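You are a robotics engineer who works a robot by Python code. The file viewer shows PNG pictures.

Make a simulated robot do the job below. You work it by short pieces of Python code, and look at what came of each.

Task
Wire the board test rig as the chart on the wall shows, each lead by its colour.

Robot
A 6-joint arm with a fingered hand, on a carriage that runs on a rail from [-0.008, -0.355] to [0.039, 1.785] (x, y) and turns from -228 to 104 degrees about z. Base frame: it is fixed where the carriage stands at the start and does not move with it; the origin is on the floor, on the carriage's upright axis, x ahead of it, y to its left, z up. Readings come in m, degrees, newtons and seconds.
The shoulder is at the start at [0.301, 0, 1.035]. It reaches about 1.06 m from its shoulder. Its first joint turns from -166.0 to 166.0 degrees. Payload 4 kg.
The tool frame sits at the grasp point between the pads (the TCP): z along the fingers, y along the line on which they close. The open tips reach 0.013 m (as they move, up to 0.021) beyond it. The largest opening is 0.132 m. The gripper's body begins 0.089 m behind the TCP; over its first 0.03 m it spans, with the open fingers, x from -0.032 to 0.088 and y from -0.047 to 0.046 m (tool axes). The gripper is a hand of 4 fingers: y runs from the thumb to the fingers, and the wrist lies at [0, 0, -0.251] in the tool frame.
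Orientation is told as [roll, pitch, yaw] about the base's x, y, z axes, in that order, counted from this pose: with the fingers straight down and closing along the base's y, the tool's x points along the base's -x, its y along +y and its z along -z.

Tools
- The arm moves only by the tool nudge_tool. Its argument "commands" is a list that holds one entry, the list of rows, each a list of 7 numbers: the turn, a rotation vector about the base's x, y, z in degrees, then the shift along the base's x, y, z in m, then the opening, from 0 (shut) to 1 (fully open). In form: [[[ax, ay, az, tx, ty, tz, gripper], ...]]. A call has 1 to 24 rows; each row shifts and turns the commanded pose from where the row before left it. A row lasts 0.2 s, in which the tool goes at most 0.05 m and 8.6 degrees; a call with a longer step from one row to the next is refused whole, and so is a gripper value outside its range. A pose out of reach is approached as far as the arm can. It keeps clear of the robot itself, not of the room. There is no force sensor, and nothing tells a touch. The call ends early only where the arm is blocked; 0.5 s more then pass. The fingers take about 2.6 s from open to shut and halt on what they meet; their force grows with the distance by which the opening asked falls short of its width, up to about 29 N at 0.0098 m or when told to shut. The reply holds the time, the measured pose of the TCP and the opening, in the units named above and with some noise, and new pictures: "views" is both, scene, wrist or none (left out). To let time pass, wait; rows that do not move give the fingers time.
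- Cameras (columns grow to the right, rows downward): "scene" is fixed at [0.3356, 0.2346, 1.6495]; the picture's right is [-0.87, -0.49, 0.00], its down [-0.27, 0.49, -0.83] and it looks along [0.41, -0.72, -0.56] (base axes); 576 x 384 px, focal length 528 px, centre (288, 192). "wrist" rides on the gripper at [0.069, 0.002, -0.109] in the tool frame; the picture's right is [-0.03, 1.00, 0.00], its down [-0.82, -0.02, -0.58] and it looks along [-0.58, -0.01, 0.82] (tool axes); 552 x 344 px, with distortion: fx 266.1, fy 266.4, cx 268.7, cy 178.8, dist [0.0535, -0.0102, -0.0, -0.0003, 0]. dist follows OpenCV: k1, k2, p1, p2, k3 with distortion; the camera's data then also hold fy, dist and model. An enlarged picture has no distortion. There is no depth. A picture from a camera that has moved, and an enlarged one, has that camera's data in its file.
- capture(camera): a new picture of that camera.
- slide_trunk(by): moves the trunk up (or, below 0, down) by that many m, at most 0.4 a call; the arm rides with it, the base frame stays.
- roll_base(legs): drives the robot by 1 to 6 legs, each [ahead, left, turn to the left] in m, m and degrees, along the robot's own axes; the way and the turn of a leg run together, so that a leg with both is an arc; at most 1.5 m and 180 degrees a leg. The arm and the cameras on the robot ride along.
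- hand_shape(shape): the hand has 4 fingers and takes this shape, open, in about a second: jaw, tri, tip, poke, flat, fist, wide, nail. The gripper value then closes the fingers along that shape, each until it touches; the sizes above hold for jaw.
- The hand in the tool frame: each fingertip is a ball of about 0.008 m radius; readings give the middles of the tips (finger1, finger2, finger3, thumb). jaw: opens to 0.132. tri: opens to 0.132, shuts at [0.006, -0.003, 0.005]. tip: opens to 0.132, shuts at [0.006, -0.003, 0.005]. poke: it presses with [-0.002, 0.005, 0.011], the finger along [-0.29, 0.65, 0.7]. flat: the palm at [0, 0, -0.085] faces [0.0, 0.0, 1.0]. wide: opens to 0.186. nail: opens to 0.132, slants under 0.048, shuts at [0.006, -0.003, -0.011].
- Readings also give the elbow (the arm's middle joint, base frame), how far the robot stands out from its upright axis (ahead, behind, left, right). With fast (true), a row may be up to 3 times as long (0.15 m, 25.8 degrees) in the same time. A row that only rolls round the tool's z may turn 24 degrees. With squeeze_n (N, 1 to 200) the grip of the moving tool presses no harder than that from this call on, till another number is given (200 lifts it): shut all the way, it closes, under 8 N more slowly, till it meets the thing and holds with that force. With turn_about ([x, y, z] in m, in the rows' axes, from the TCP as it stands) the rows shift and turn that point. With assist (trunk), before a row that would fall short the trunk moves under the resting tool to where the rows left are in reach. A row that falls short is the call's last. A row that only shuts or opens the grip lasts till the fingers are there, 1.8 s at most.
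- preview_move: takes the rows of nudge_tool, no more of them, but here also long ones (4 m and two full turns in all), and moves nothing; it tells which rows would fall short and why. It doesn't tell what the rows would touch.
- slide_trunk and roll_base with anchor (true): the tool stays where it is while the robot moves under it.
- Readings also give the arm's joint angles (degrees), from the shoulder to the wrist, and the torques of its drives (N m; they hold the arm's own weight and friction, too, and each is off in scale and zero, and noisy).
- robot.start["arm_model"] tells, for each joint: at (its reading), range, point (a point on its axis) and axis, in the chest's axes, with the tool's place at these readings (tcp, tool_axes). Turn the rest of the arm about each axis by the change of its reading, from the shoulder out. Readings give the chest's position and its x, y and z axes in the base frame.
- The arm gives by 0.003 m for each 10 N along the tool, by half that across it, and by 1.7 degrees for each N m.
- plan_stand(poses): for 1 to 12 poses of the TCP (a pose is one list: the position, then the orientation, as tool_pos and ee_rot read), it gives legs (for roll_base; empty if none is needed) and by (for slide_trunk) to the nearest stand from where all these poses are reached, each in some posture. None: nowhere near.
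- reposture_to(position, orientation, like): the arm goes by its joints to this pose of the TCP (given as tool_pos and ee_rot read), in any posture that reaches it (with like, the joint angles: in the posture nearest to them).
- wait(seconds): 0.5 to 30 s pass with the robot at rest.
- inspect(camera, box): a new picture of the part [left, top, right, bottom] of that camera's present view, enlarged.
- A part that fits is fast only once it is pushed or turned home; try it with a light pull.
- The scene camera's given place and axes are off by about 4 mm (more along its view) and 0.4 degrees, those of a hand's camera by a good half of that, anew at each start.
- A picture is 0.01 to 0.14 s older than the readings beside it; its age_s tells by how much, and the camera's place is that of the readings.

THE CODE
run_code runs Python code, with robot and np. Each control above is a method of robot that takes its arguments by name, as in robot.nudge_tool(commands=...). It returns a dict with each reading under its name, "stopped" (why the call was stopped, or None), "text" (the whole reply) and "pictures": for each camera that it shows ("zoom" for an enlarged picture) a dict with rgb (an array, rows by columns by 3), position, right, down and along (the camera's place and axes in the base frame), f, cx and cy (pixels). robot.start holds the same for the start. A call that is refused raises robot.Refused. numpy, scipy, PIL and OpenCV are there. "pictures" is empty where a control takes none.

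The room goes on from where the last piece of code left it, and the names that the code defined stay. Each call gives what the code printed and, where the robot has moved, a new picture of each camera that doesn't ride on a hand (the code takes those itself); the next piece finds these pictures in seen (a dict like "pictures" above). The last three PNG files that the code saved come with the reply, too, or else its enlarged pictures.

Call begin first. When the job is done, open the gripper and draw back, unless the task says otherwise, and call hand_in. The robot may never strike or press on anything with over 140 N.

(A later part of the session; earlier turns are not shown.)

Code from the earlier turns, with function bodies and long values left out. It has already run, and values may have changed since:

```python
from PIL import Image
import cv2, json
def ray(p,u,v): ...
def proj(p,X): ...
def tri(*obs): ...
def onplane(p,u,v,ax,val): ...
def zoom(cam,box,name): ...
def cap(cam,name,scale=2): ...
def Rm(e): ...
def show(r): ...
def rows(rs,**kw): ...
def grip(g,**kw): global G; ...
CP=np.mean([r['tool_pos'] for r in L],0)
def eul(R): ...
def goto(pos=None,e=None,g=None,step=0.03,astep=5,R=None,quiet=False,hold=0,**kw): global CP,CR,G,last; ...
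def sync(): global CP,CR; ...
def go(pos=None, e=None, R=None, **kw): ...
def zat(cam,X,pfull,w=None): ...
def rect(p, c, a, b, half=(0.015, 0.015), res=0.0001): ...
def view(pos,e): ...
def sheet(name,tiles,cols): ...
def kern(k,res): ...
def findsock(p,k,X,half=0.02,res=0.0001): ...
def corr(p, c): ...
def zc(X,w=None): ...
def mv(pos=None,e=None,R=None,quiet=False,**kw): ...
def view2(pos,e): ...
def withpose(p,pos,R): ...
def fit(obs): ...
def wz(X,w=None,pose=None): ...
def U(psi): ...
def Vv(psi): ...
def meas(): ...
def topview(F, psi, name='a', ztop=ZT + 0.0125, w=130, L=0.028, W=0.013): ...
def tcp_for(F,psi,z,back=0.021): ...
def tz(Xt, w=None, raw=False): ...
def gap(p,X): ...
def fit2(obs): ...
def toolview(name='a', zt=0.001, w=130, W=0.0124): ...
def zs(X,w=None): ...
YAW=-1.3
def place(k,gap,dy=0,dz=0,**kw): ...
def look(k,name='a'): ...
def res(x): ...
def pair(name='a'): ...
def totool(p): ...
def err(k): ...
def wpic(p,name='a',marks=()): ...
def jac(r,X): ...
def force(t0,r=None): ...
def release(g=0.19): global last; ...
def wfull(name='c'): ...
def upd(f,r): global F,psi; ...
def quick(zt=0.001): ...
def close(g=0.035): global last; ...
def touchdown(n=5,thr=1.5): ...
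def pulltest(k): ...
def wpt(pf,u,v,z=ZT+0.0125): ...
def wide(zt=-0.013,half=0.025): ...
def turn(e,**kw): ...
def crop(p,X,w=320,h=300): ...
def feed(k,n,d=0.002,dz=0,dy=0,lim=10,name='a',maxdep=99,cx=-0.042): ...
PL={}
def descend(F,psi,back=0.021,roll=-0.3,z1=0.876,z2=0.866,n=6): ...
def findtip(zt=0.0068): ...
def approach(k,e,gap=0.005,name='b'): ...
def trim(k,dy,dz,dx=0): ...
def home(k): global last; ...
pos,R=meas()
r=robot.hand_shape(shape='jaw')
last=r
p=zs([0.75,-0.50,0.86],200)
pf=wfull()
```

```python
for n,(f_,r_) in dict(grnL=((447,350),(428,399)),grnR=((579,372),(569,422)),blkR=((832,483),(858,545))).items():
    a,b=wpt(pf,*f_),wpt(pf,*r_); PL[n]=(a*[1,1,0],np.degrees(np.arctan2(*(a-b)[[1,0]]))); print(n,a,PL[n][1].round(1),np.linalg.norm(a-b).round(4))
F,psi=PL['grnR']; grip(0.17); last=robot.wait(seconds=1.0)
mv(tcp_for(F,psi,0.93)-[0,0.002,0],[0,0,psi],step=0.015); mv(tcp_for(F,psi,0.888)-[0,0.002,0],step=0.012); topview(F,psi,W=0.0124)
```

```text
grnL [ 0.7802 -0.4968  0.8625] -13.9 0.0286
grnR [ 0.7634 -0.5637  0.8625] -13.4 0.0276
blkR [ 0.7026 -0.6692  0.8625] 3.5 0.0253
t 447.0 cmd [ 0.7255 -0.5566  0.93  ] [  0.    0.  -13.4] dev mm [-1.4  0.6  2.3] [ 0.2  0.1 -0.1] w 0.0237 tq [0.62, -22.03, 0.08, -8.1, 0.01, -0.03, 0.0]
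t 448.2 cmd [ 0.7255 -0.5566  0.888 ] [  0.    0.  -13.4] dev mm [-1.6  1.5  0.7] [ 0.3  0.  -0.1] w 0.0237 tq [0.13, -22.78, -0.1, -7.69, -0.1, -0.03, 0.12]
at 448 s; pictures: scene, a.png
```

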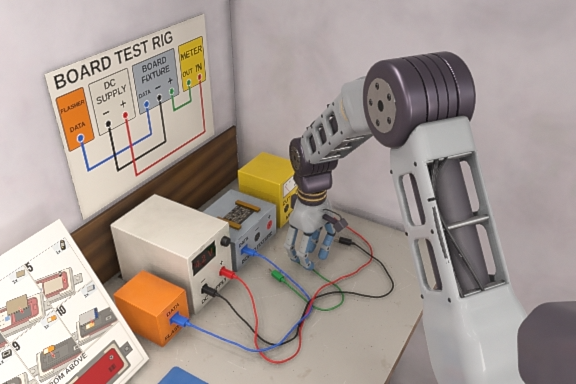

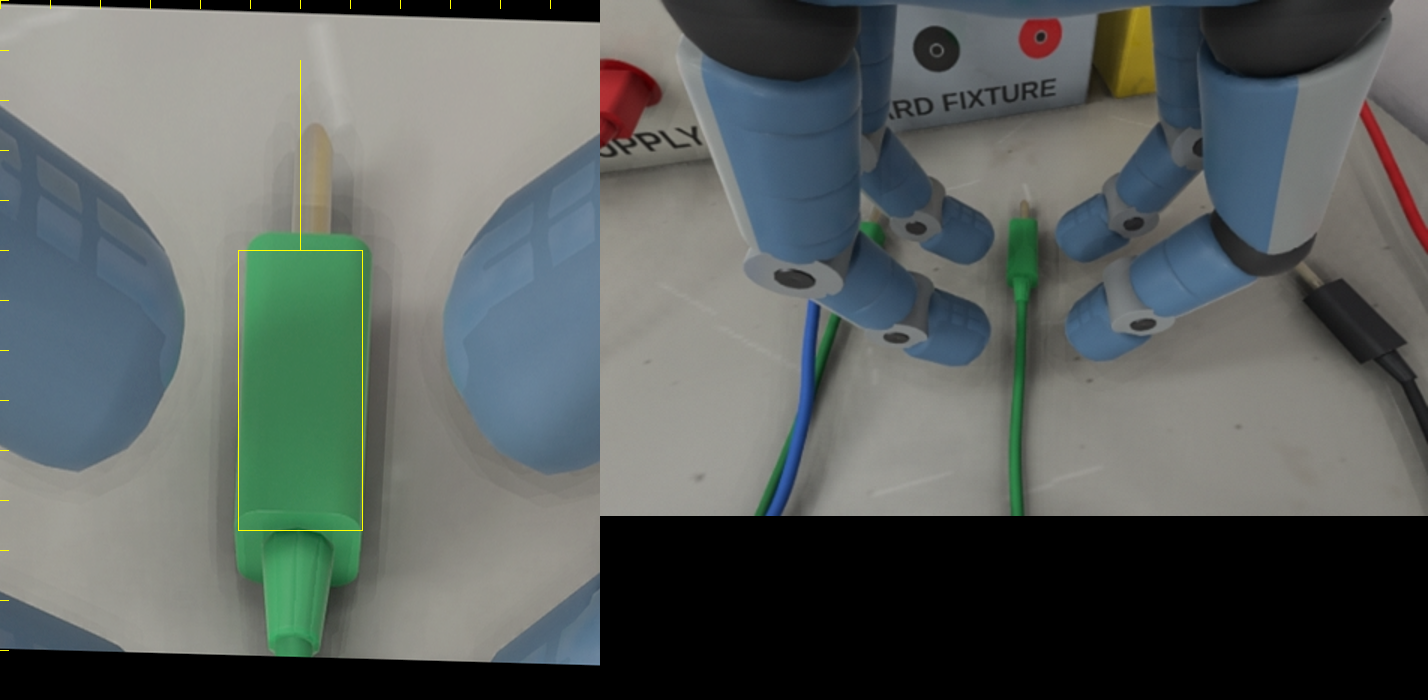

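```python
upd((310,234),(298,513)); descend(F,psi); close(0.035)
```

```text
[ 0.7648 -0.565   0.    ] -15.906388391516995
t 449.3 cmd [ 0.7284 -0.5554  0.876 ] [ -0.3   0.  -15.9] dev mm [-1.1  1.9  2.1] [ 0.1 -0.2  0. ] w 0.0237 tq [-0.01, -22.65, 0.07, -7.97, -0.15, -0.02, 0.12]
t 450.2 cmd [ 0.7284 -0.5554  0.866 ] [ -0.3   0.  -15.9] dev mm [-0.2  2.5  1.7] [ 0.1 -0.3  0. ] w 0.0237 tq [0.78, -22.92, 0.12, -7.29, -0.07, -0.01, 0.07]
z 0.865 0.8669 [-0.1  0.2  0.6]
z 0.864 0.8673 [0.  0.5 0.8]
z 0.863 0.865 [0.1 0.2 0.1]
z 0.862 0.8637 [-0.1  0.7  0.1]
z 0.861 0.8636 [ 0.3 -0.  -2. ]
0.0063 [[0.018, 0.0042, 0.0035], [-0.0176, 0.0115, 0.0048], [-0.0179, -0.0128, 0.0049], [0.0186, -0.0056, 0.0037]]
t 457.0 cmd [ 0.7284 -0.5554  0.891 ] [ -0.3   0.  -15.9] dev mm [-1.2  2.4  1.7] [ 0.1 -0.3  0. ] w 0.004 tq [0.47, -22.66, 0.06, -8.03, -0.05, 0.0, 0.08]
[[0.0179, 0.0103, 0.0049], [-0.0187, 0.0132, 0.0061], [-0.0172, -0.0131, 0.006], [0.0176, -0.0097, 0.0057]]
at 457 s; pictures: scene, a.png
```

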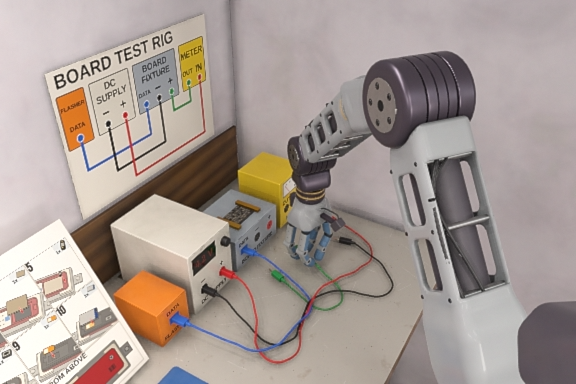

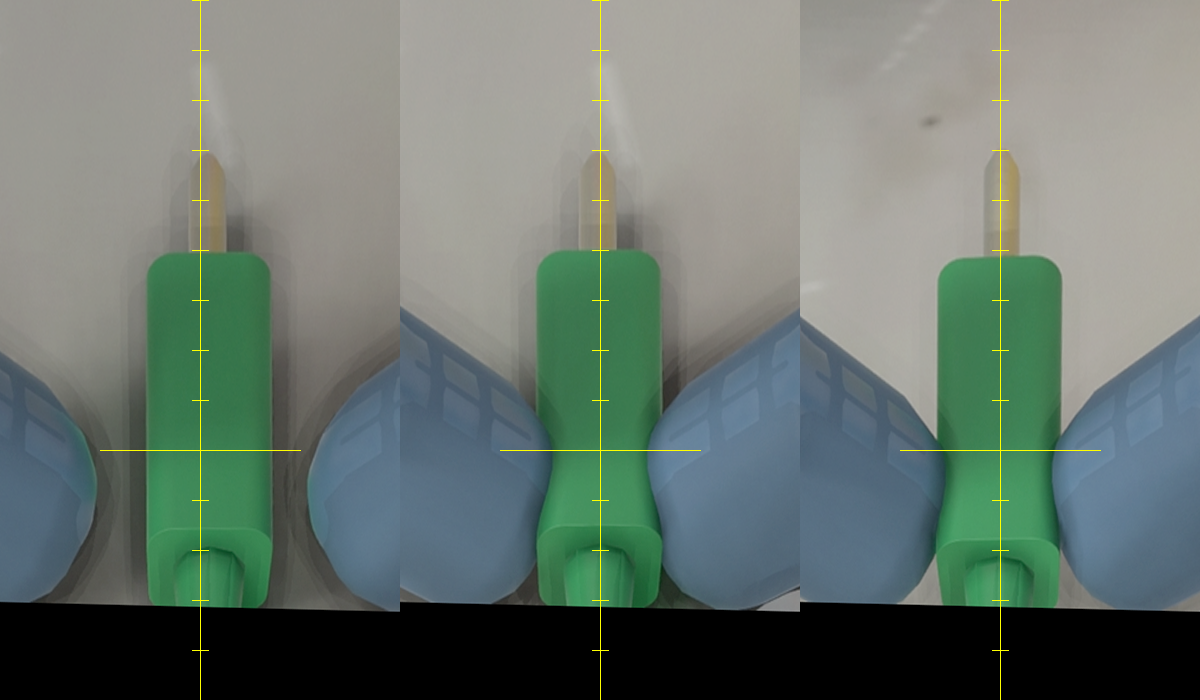

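```python
tip_t=np.array([-0.0533,-0.0002,0.0062])
mv([0.755,-0.61,0.895],[0,0,-12],step=0.008); mv([0.768,-0.668,0.899],[0,1,-4],step=0.008); Image.fromarray(quick()).save('x.png')
approach('out',[0,1,YAW],gap=0.0065,name='a')
```

```text
t 459.3 cmd [ 0.755 -0.61   0.895] [  0.   0. -12.] dev mm [0.  2.4 0.9] [0.2 0.2 0.3] w 0.0041 tq [0.26, -25.76, 0.06, -8.23, -0.13, 0.0, 0.09]
t 461.4 cmd [ 0.768 -0.668  0.899] [ 0.  1. -4.] dev mm [-0.6  4.3  1.6] [-0.  -0.1 -0.1] w 0.0041 tq [0.53, -27.34, 0.08, -9.06, -0.18, 0.07, 0.01]
t 462.2 cmd [ 0.7759 -0.6712  0.9015] [ 0.   1.  -1.3] dev mm [-1.1  3.   1.8] [ 0.1 -0.1 -0.1] w 0.0041 tq [0.55, -28.07, -0.12, -8.62, -0.07, -0.01, 0.09]
t 463.1 cmd [ 0.7849 -0.6714  0.9015] [ 0.   1.  -1.3] dev mm [-0.3  1.5  1.7] [ 0.   0.  -0.3] w 0.0041 tq [0.55, -28.6, -0.28, -8.69, -0.04, -0.05, 0.03]
[11.2934 -1.4001 -1.1387]
t 464.2 cmd [ 0.7896 -0.6729  0.9007] [ 0.   1.  -1.3] dev mm [1.1 2.  3.1] [ 0.   0.  -0.3] w 0.0041 tq [0.59, -28.37, -0.04, -8.74, -0.1, -0.03, 0.05]
[ 5.161  -0.0389  0.1613]
at 464 s; pictures: scene, x.png, a.png
```

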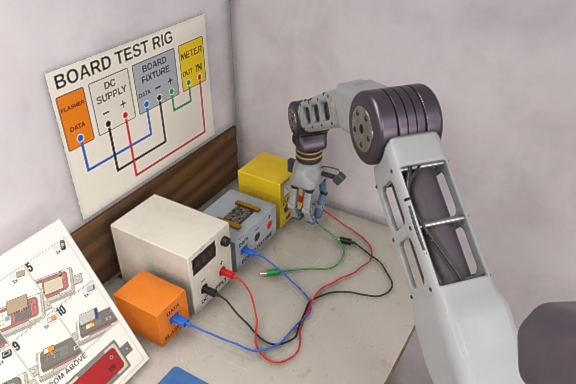

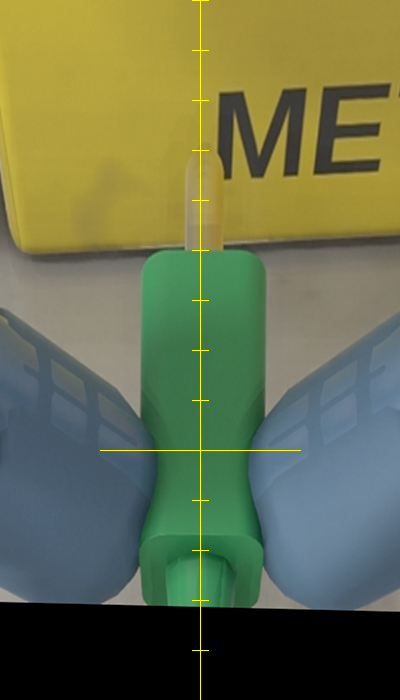

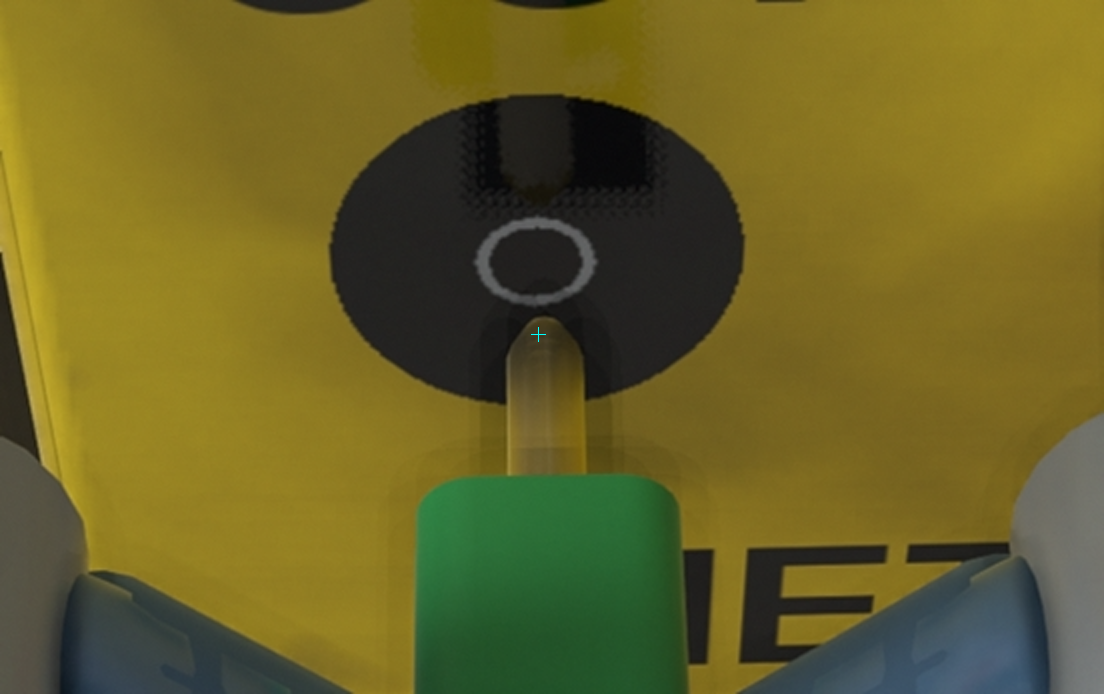

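```python
TQ0=np.array(last['joint torques']); feed('out',1,d=0.003,dy=0.0002,lim=4,name='x'); feed('out',4,lim=6)
```

```text
depth cmd -3.2 read -3.7 dev [-0.4  1.6  1.7] [ 0.   0.  -0.3] F [-0.1  0.2  0.4]
depth cmd -1.2 read -2.5 dev [-1.2  3.1  1.1] [ 0.   0.  -0.3] F [-0.   0.1  0.2]
depth cmd 0.8 read -0.8 dev [-1.5  1.6  2.3] [ 0.   0.  -0.3] F [-0.   0.3  0.5]
depth cmd 2.8 read 1.5 dev [-1.2  2.   1.7] [ 0.   0.  -0.3] F [0.7 0.3 0.6]
depth cmd 4.8 read 4.1 dev [-0.6  1.2  1.4] [ 0.   0.  -0.3] F [2.4 0.4 0.5]
at 467 s; pictures: scene, x.png, a.png
```

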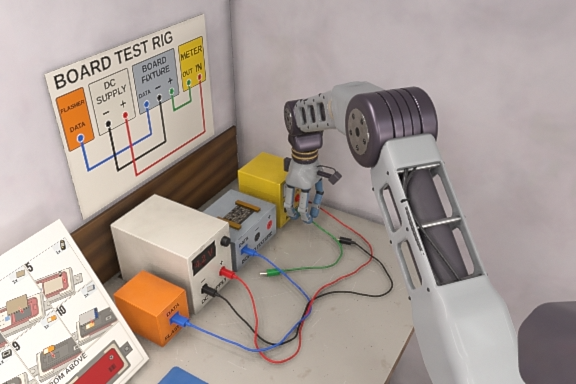

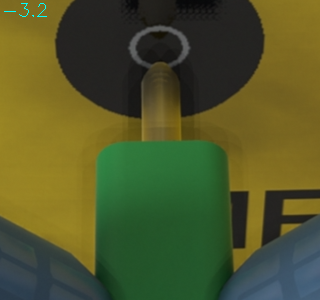

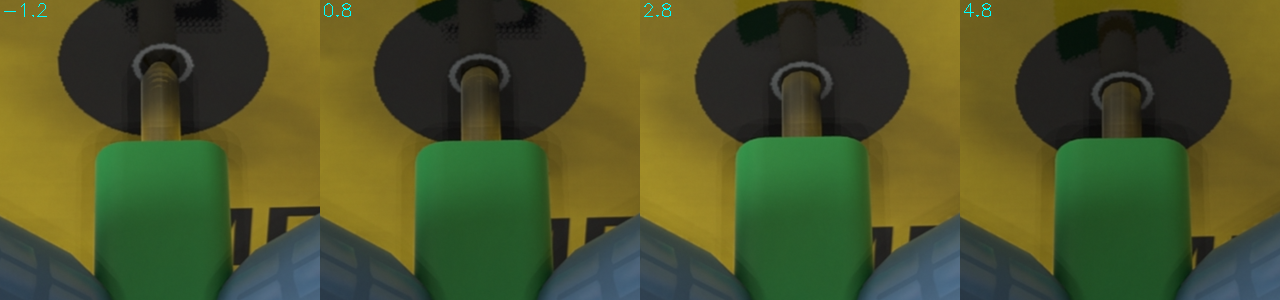

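```python
def home(k):
    global last
    feed(k,1,lim=10,name='x'); grip(0.0); last=robot.wait(seconds=0.6)
    feed(k,12,d=0.0018,lim=19.5,maxdep=19)
home('out')
```

```text
depth cmd 6.8 read 4.7 dev [-2.   2.1  0.1] [ 0.1  0.1 -0.4] F [5.3 0.5 0.2]
depth cmd 8.6 read 8.7 dev [0.2 2.6 2.1] [ 0.1  0.2 -0.2] F [ 2.6 -0.3  1.3]
depth cmd 10.4 read 9.5 dev [-0.8  1.9  1.1] [ 0.1  0.1 -0.3] F [3.5 0.2 1.4]
depth cmd 12.2 read 9.8 dev [-2.3  3.5  1.1] [ 0.1  0.2 -0.3] F [5.2 0.1 1.4]
depth cmd 14.0 read 11.6 dev [-2.3  2.8  1.9] [ 0.4 -0.   0.2] F [7.1 1.2 0.8]
depth cmd 15.8 read 12.2 dev [-3.5  2.6  1.6] [ 0.4 -0.   0.1] F [10.9  0.5 -0.1]
depth cmd 17.6 read 14.6 dev [-2.9  2.1  0.4] [ 0.4 -0.   0.1] F [9.7 1.  0.4]
depth cmd 19.4 read 16.1 dev [-3.2  2.2  2. ] [ 0.3 -0.   0.1] F [10.6  1.7 -0.4]
depth cmd 21.2 read 17.1 dev [-4.   3.3  1.4] [ 0.4  0.4 -0.1] F [13.4  1.1 -0.3]
depth cmd 23.0 read 17.2 dev [-5.6  3.2  1.5] [ 0.4  0.5 -0.1] F [16.2  0.8 -0.2]
depth cmd 24.8 read 18.3 dev [-6.4  2.8  2. ] [ 0.4  0.5 -0.1] F [21.   0.  -0.7]
limit
at 476 s; pictures: scene, x.png, a.png
```

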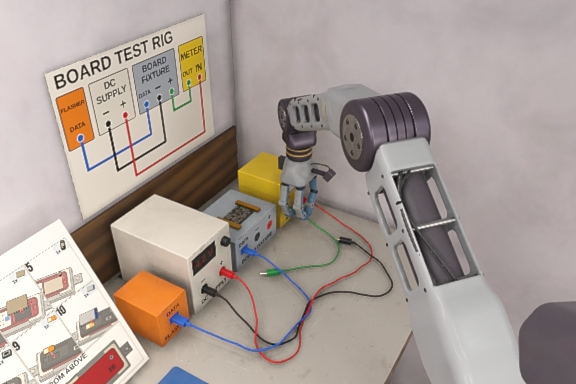

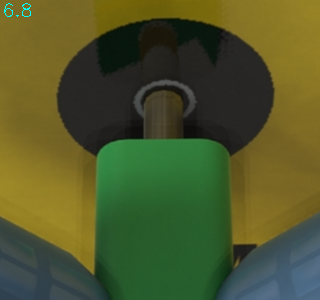

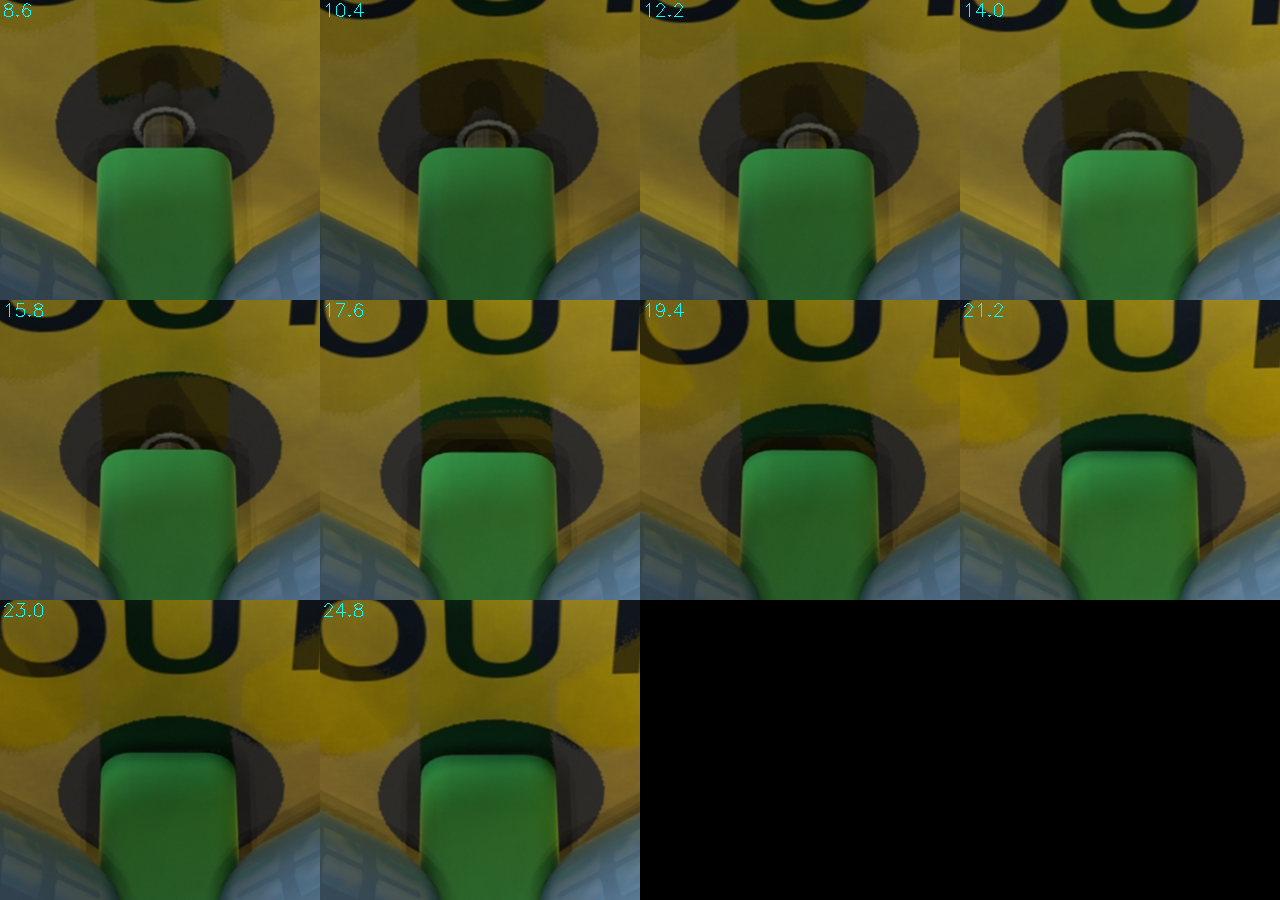

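```python
def letgo(g=0.17):
    global last
    grip(g); last=robot.wait(seconds=0.7)
    mv(CP-0.006*U(YAW)+[0,0,0.002],step=0.004); mv(CP+[-0.018,0.0,0.04],step=0.008)
pulltest('out'); letgo()
mv([0.72,-0.60,0.97],[0,0,YAW],step=0.02); grip(0.8); last=robot.wait(seconds=0.5)
ps=zs([0.76,-0.53,0.86],140); Image.fromarray(ps['rgb']).resize((1152,768),Image.BICUBIC).save('a.png')
mv([0.73,-0.52,0.95],[0,15,YAW],step=0.02); pf=wfull()
```

```text
pull [3.8 1.4 1.3] 16.4
pull [-2.4  2.   0.3] 16.3
[4.9 0.1 0.7]
t 480.0 cmd [ 0.8096 -0.6732  0.9027] [ 0.   1.  -1.3] dev mm [-0.9  3.6  0.8] [ 0.3  0.1 -0. ] w 0.0223 tq [0.42, -28.61, -0.09, -9.0, -0.03, 0.07, 0.02]
t 481.6 cmd [ 0.7916 -0.6732  0.9427] [ 0.   1.  -1.3] dev mm [-0.8  3.1  2.3] [0.3 0.1 0.2] w 0.0223 tq [0.65, -27.9, 0.01, -8.99, -0.15, 0.18, 0.04]
t 483.4 cmd [ 0.72 -0.6   0.97] [ 0.   0.  -1.3] dev mm [-1.6  2.4  2. ] [ 0.5 -0.2  0.1] w 0.0223 tq [0.12, -22.84, -0.05, -8.42, -0.09, 0.16, 0.1]
t 487.4 cmd [ 0.73 -0.52  0.95] [ 0.  15.  -1.3] dev mm [-0.2  3.9  2.9] [ 0.1 -0.  -0. ] w 0.1026 tq [0.78, -22.49, -0.19, -8.6, -0.11, 0.46, 0.04]
at 487 s; pictures: scene, x.png, a.png, c.png
```

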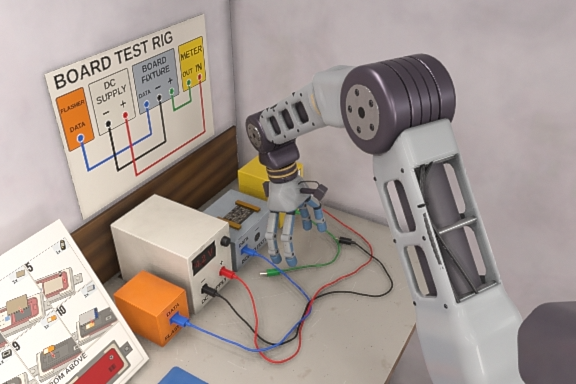

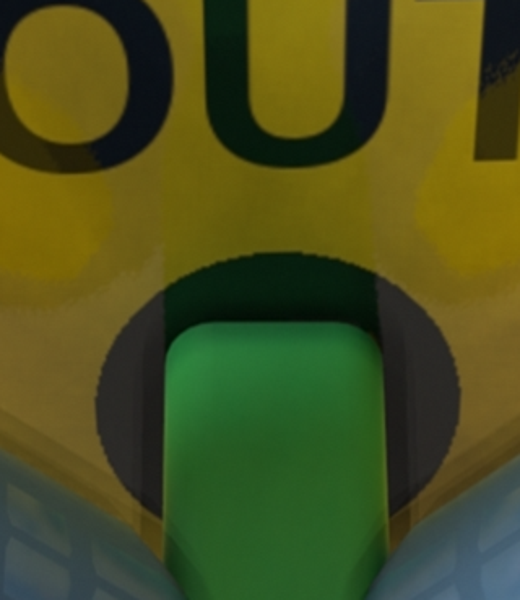

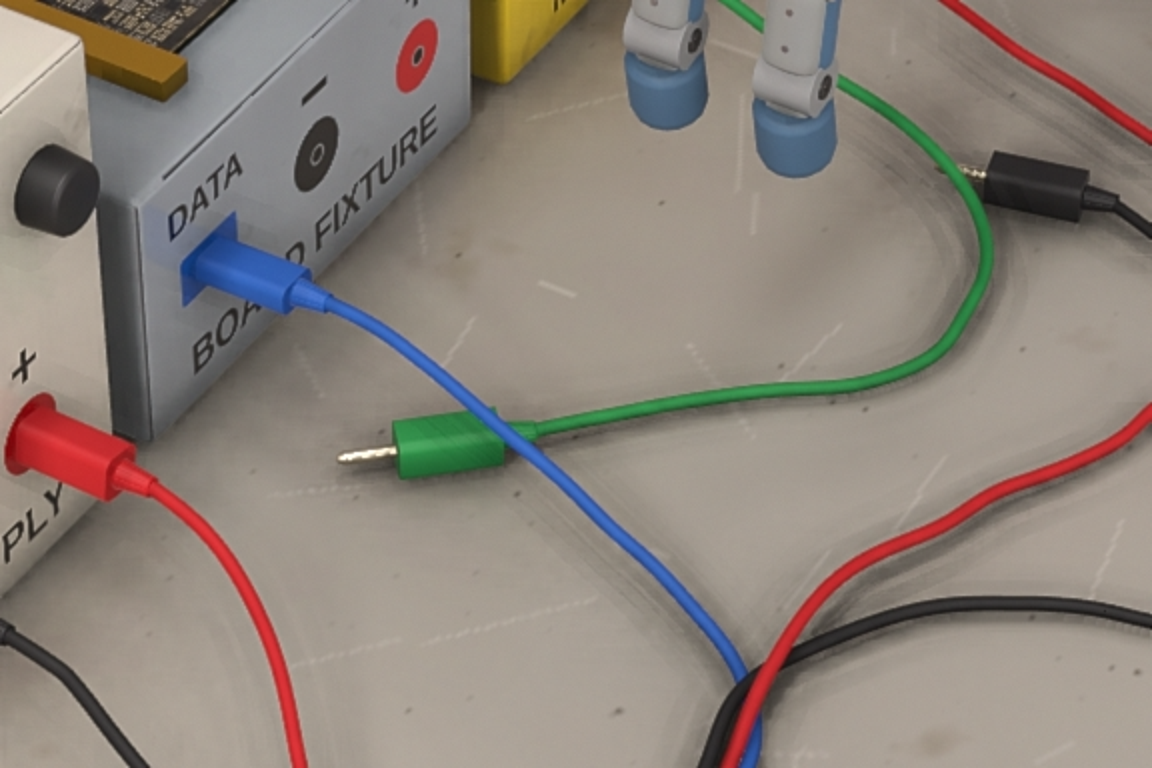

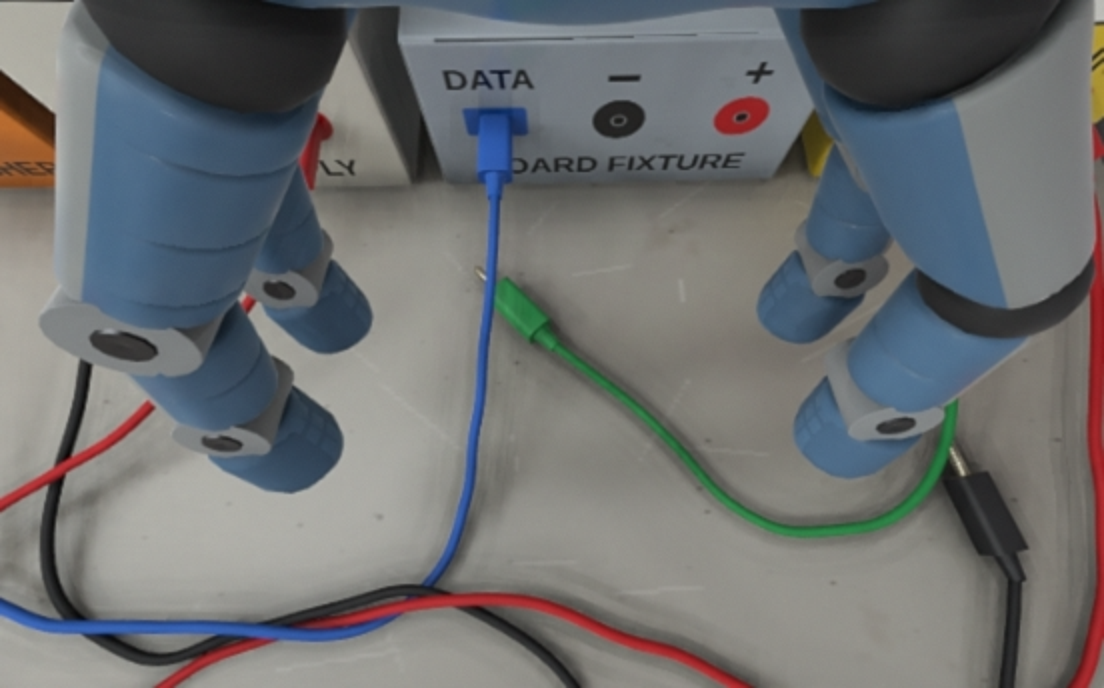

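```python
a,b=wpt(pf,503,283),wpt(pf,538,326); print(a,b,np.degrees(np.arctan2(*(a-b)[[1,0]])))
C=np.array([wpt(pf,*uv,0.853) for uv in((556,347),(600,380),(640,412),(680,452),(715,491),(770,525),(850,528))]); print(C)
print('blue',[tri((pf,552-u/2,344-v/2),(ps,x/2,y/2)) for (u,v),(x,y) in(((495,200),(330,302)),((432,583),(742,675)))])
c1=C[2]; c2=C[4]; psi=np.degrees(np.arctan2(*(c1-c2)[[1,0]])); print(psi)
ctr=c1-0.018*U(psi)+0.004*U(psi); grip(0.15); last=robot.wait(seconds=0.7)
mv([ctr[0],ctr[1]-0.002,0.92],[0,0,psi],step=0.015); mv([ctr[0],ctr[1]-0.002,0.878],step=0.012); wfull('a')
```

```text
[ 0.7937 -0.4909  0.8625] [ 0.7726 -0.5058  0.8625] 35.32373121229735
[[ 0.7658 -0.5132  0.853 ]
 [ 0.7499 -0.5318  0.853 ]
 [ 0.7352 -0.5478  0.853 ]
 [ 0.7179 -0.5627  0.853 ]
 [ 0.7021 -0.5748  0.853 ]
 [ 0.6887 -0.5942  0.853 ]
 [ 0.6866 -0.6248  0.853 ]]
blue [(array([ 0.8147, -0.4915,  0.896 ]), [0.0004, 0.0004]), (array([ 0.675 , -0.4626,  0.8541]), [0.0008, 0.0008])]
39.175852439384315
t 492.4 cmd [ 0.7243 -0.5586  0.92  ] [ 0.   0.  39.2] dev mm [-0.3  2.6  3.4] [0.4 0.3 0. ] w 0.0198 tq [0.54, -21.95, 0.04, -8.48, -0.1, 0.06, 0.12]
t 493.8 cmd [ 0.7243 -0.5586  0.878 ] [ 0.   0.  39.2] dev mm [0.5 2.6 2. ] [ 0.3  0.4 -0.4] w 0.0198 tq [0.45, -22.17, -0.04, -7.59, -0.05, -0.03, 0.05]
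at 494 s; pictures: scene, a.png
```

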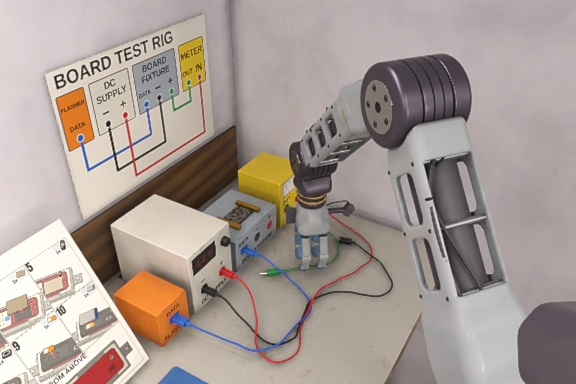

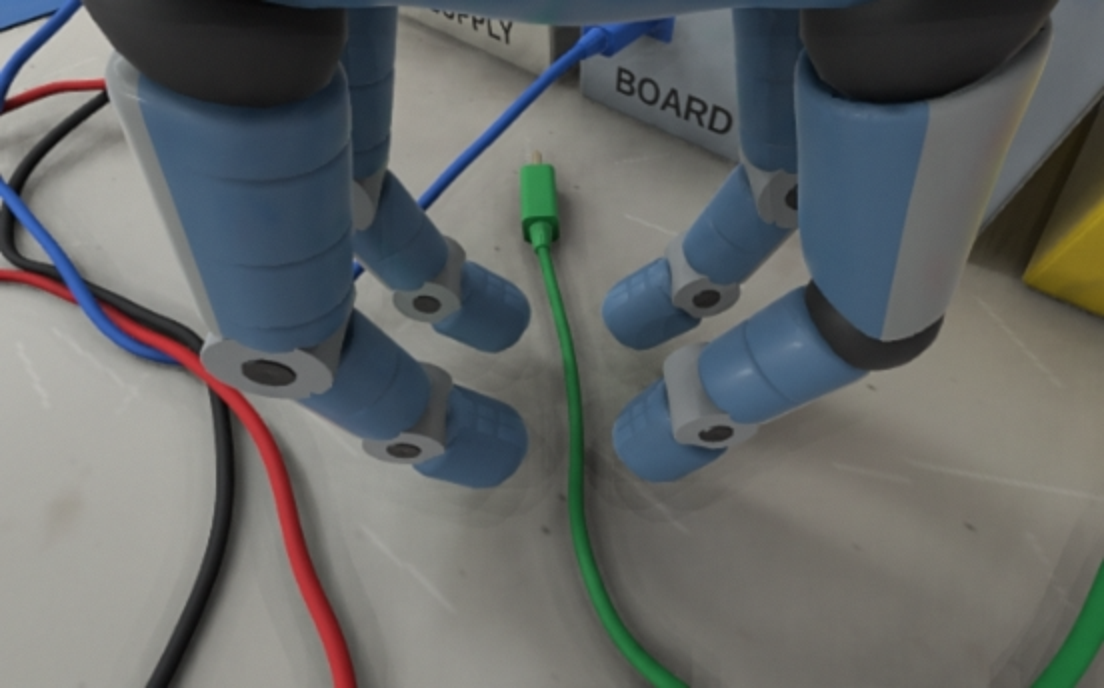

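```python
mv([CP[0],CP[1],0.865],step=0.005); touchdown(4,thr=1.5)
grip(0.0,squeeze_n=8); last=robot.wait(seconds=0.8); print(last['fingertips']); wfull('a')
mv(CP-0.042*U(psi),step=0.004); wfull('b')
```

```text
t 494.7 cmd [ 0.7243 -0.5586  0.865 ] [ 0.   0.  39.2] dev mm [-0.4  2.6  2.9] [ 0.4  0.5 -0.4] w 0.0198 tq [0.35, -23.41, 0.12, -7.33, -0.05, 0.01, 0.02]
z 0.864 0.8663 [ 0.1 -0.3 -0.4]
z 0.863 0.865 [-0.3 -0.2 -0.3]
z 0.862 0.8646 [-0.2 -0.  -1.1]
z 0.861 0.8645 [-0.2 -0.2 -3. ]
[[0.0177, 0.0066, 0.0069], [-0.0181, 0.0058, 0.0068], [-0.0183, -0.0067, 0.0064], [0.0183, -0.0041, 0.0067]]
t 501.0 cmd [ 0.6917 -0.5852  0.861 ] [ 0.   0.  39.2] dev mm [2.3 3.  4.4] [ 0.2  0.4 -0.4] w 0.0 tq [2.7, -17.68, -0.05, -3.73, -0.65, 0.44, 0.04]
at 501 s; pictures: scene, a.png, b.png
```

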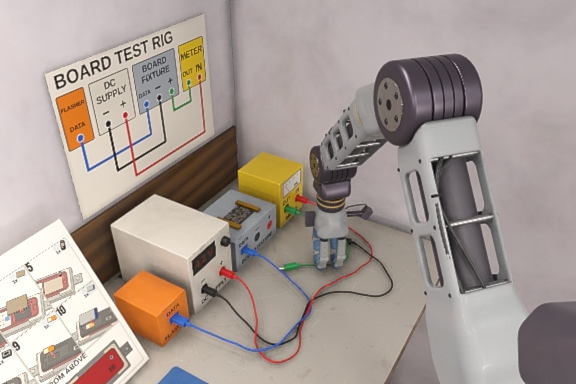

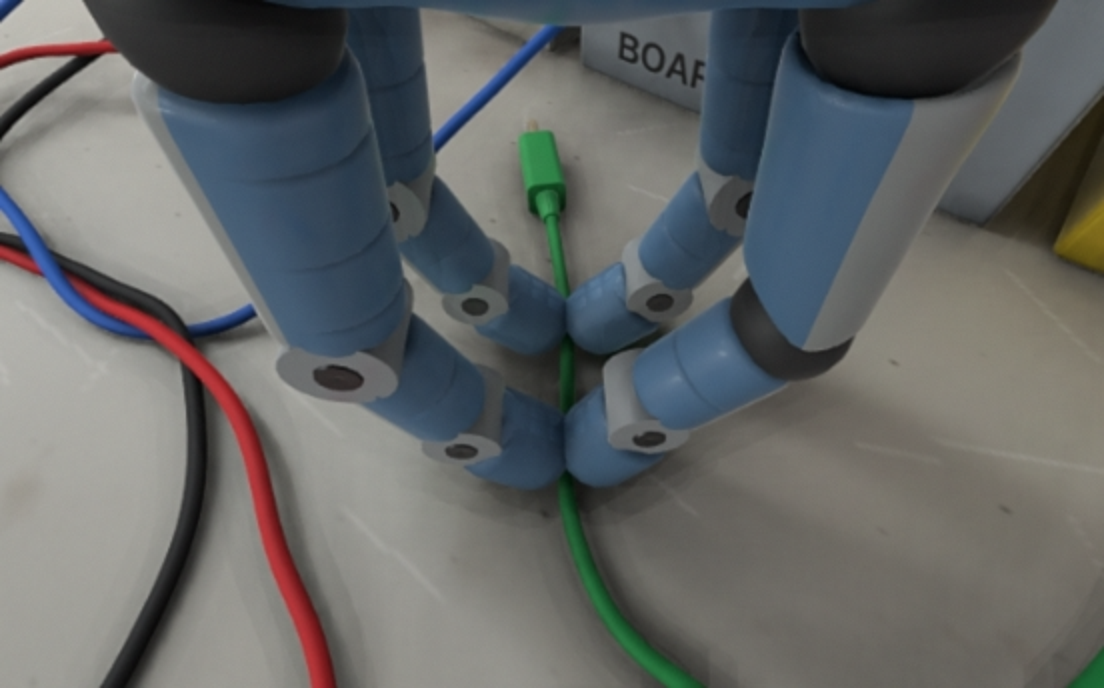

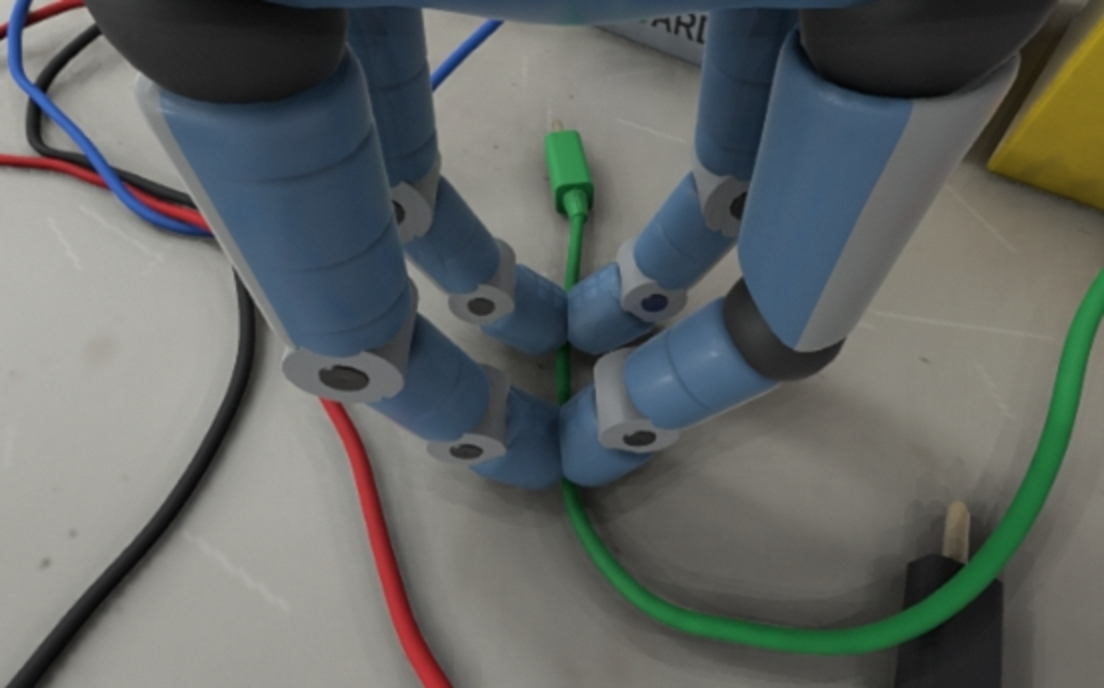

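```python
mv(CP+[0,0,0.002],quiet=True); grip(0.17,squeeze_n=200); last=robot.wait(seconds=0.7); mv(CP+[0,0,0.028],step=0.008); pf=wfull('b')
m=pf['rgb'].astype(int); g=((m[...,1]-m[...,0]>35)&(m[...,1]-m[...,2]>20)).astype('u1'); g=cv2.morphologyEx(g,cv2.MORPH_OPEN,np.ones((11,11),'u1')); g[:,:200]=0; g[:,350:]=0
vs,us=np.nonzero(g); Q=np.array([onplane(pf,u+.5,v+.5,2,0.859) for u,v in zip(us,vs)]); c=Q.mean(0); w_,e_=np.linalg.eigh(np.cov(Q[:,:2].T)); d=e_[:,1]*np.sign(e_[0,1]); psi=np.degrees(np.arctan2(d[1],d[0])); F=np.r_[c[:2]+0.014*d,0]; print(F,psi,len(us))
```

```text
t 505.0 cmd [ 0.6917 -0.5852  0.891 ] [ 0.   0.  39.2] dev mm [-1.4  4.1  2. ] [ 0.3  0.4 -0.4] w 0.0236 tq [0.2, -21.66, 0.11, -8.18, -0.08, 0.11, 0.08]
[ 0.7662 -0.5236  0.    ] 30.42366344110054 543
at 505 s; pictures: scene, b.png
```

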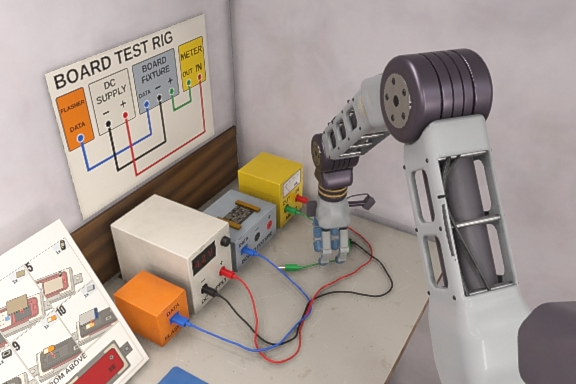

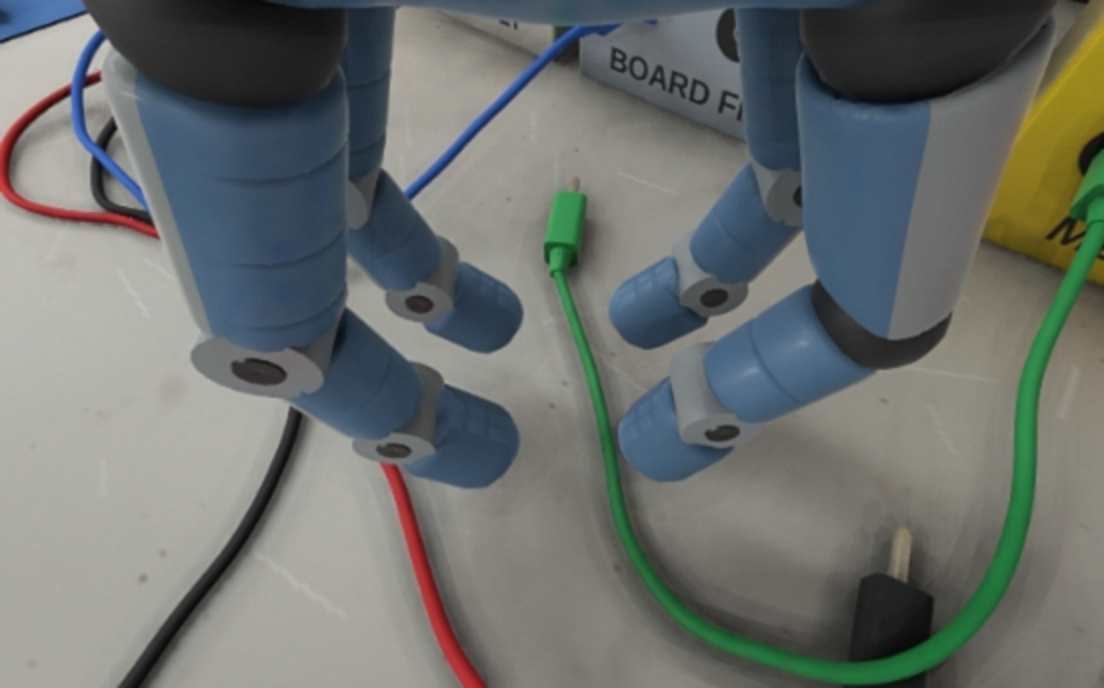

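```python
a,b=wpt(pf,571,193),wpt(pf,563,243); F=a*[1,1,0]; psi=np.degrees(np.arctan2(*(a-b)[[1,0]])); print(F,psi)
mv(tcp_for(F,psi,0.888)-[0,0.0025,0],[0,0,psi],step=0.01); topview(F,psi,W=0.0124)
```

```text
[ 0.767 -0.524  0.   ] 31.020260320799906
t 506.7 cmd [ 0.7335 -0.5466  0.888 ] [ 0.  0. 31.] dev mm [0.6 2.2 3.1] [0.3 0.2 0.1] w 0.0236 tq [0.44, -22.26, 0.07, -7.91, -0.17, 0.17, 0.08]
at 507 s; pictures: scene, a.png
```

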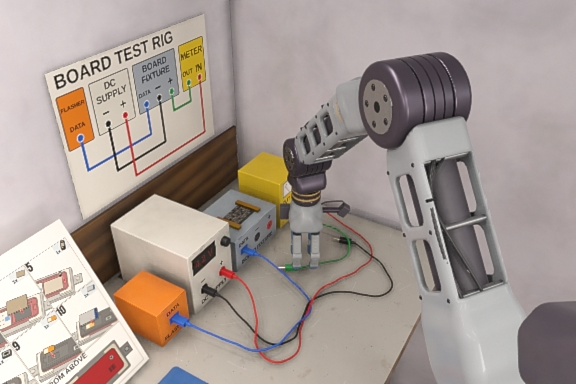

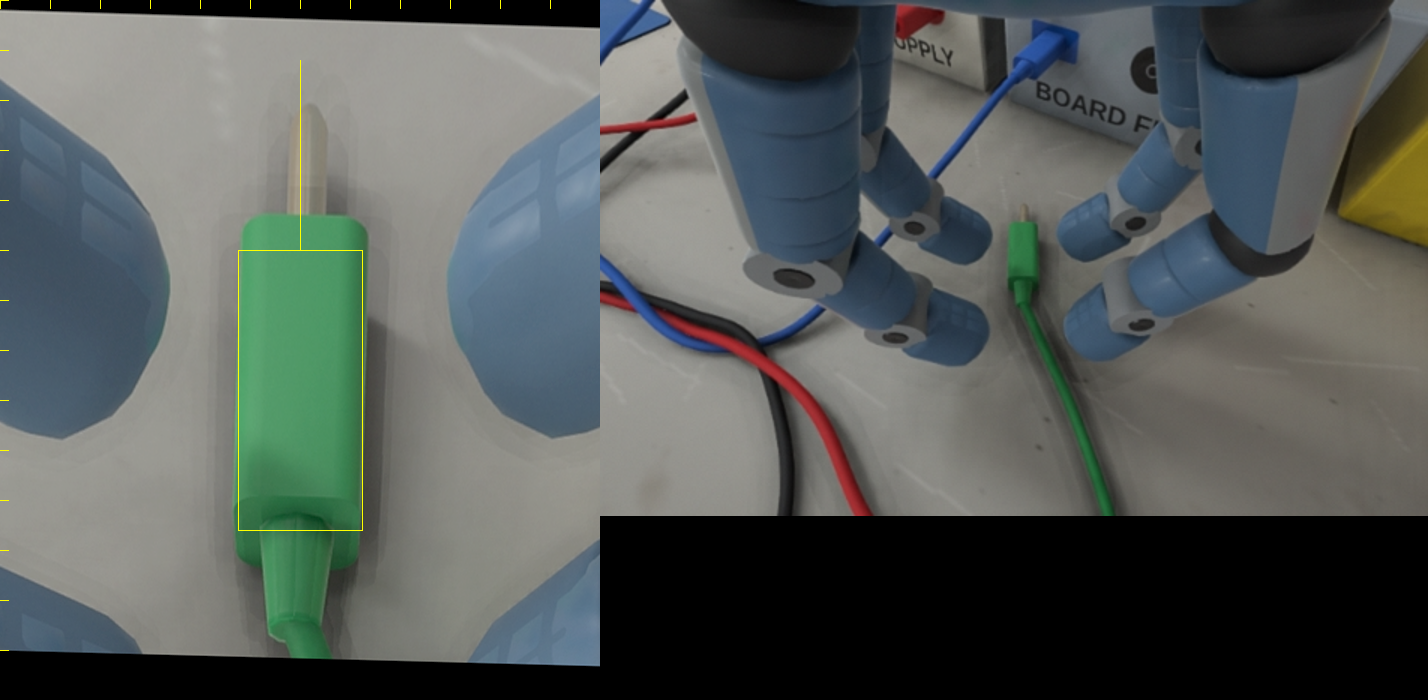

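```python
upd((305,222),(296,503)); descend(F,psi,z2=0.864); close(0.035)
```

```text
[ 0.7696 -0.523   0.    ] 29.185791288408154
t 507.7 cmd [ 0.7352 -0.5436  0.876 ] [-0.3  0.  29.2] dev mm [0.5 2.6 0.5] [ 0.2  0.2 -0.2] w 0.0236 tq [0.27, -22.86, -0.22, -7.49, -0.12, -0.06, 0.08]
t 508.7 cmd [ 0.7352 -0.5436  0.864 ] [-0.3  0.  29.2] dev mm [-1.   1.6  1.2] [ 0.2  0.2 -0.2] w 0.0236 tq [0.89, -22.53, -0.03, -7.22, -0.1, 0.0, 0.01]
z 0.863 0.8648 [ 0.4  0.  -0.3]
z 0.862 0.8645 [ 0.8  0.4 -1.6]
z 0.861 0.8643 [ 2.8  0.5 -4.3]
0.007 [[0.0182, 0.006, 0.003], [-0.018, 0.0118, 0.0046], [-0.0176, -0.0111, 0.0051], [0.019, -0.007, 0.0042]]
t 513.6 cmd [ 0.7352 -0.5436  0.891 ] [-0.3  0.  29.2] dev mm [-0.5  2.8  1.7] [ 0.3  0.4 -0.2] w 0.0055 tq [0.37, -22.1, -0.09, -8.02, -0.08, 0.05, 0.08]
[[0.0181, 0.0074, 0.0035], [-0.0183, 0.0125, 0.0057], [-0.0176, -0.012, 0.0038], [0.0187, -0.0075, 0.0038]]
at 514 s; pictures: scene, a.png
```

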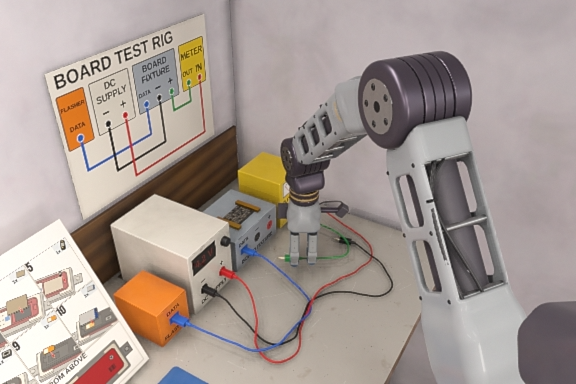

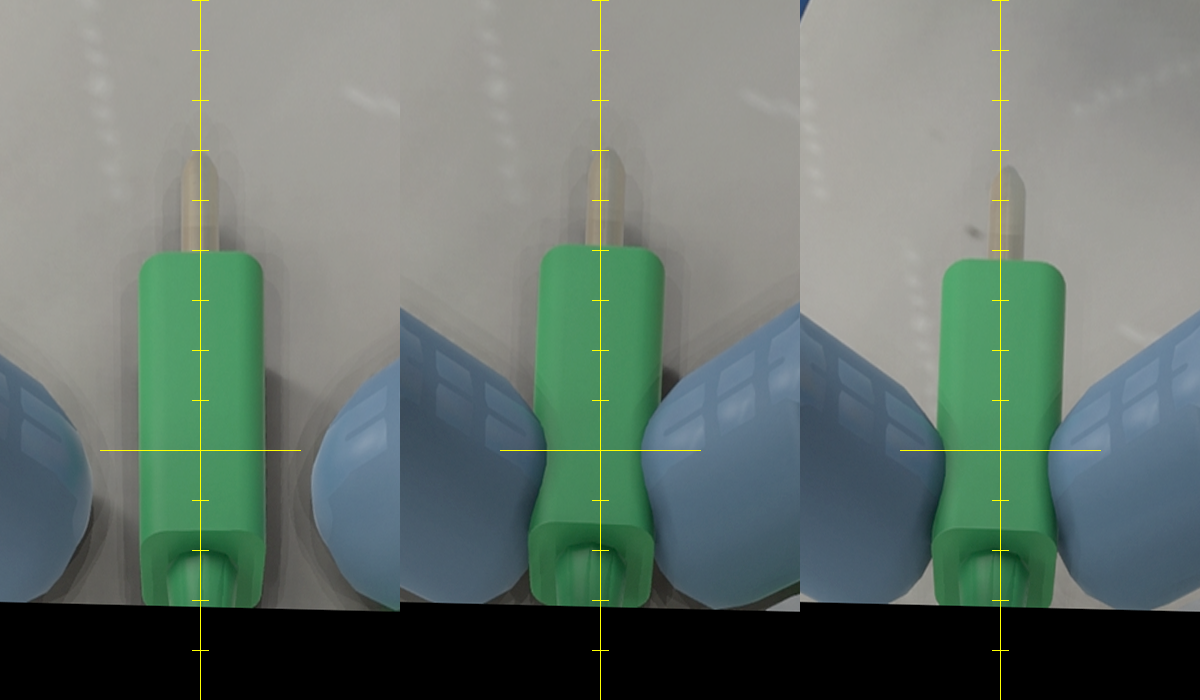

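```python
tip_t=np.array([-0.0535,-0.0008,0.0075])
mv([0.765,-0.59,0.898],[0,0,5],step=0.008,astep=4); Image.fromarray(quick()).save('x.png')
approach('fix+',[0,0,YAW+2],gap=0.0065,name='a')
```

```text
t 515.9 cmd [ 0.765 -0.59   0.898] [0. 0. 5.] dev mm [0.2 0.5 1.5] [ 0.3  0.  -0.1] w 0.0054 tq [0.39, -25.18, 0.12, -8.15, -0.1, -0.01, 0.01]
t 517.1 cmd [ 0.7775 -0.5957  0.902 ] [0.  0.  0.7] dev mm [1.6 0.7 2.6] [ 0.3  0.1 -0. ] w 0.0054 tq [0.56, -25.94, 0.03, -8.19, -0.04, -0.01, 0.04]
t 517.9 cmd [ 0.7865 -0.5959  0.902 ] [0.  0.  0.7] dev mm [0.1 3.5 0.9] [ 0.3  0.1 -0. ] w 0.0055 tq [0.4, -25.46, -0.06, -8.91, -0.09, 0.0, 0.08]
[10.9829 -2.1724 -0.2976]
t 519.0 cmd [ 0.791  -0.5982  0.9017] [0.  0.  0.7] dev mm [0.1 3.3 1.2] [ 0.3  0.1 -0. ] w 0.0054 tq [0.47, -26.36, 0.08, -8.36, -0.05, -0.03, 0.05]
[ 6.4365 -0.175  -0.4976]
at 519 s; pictures: scene, x.png, a.png
```

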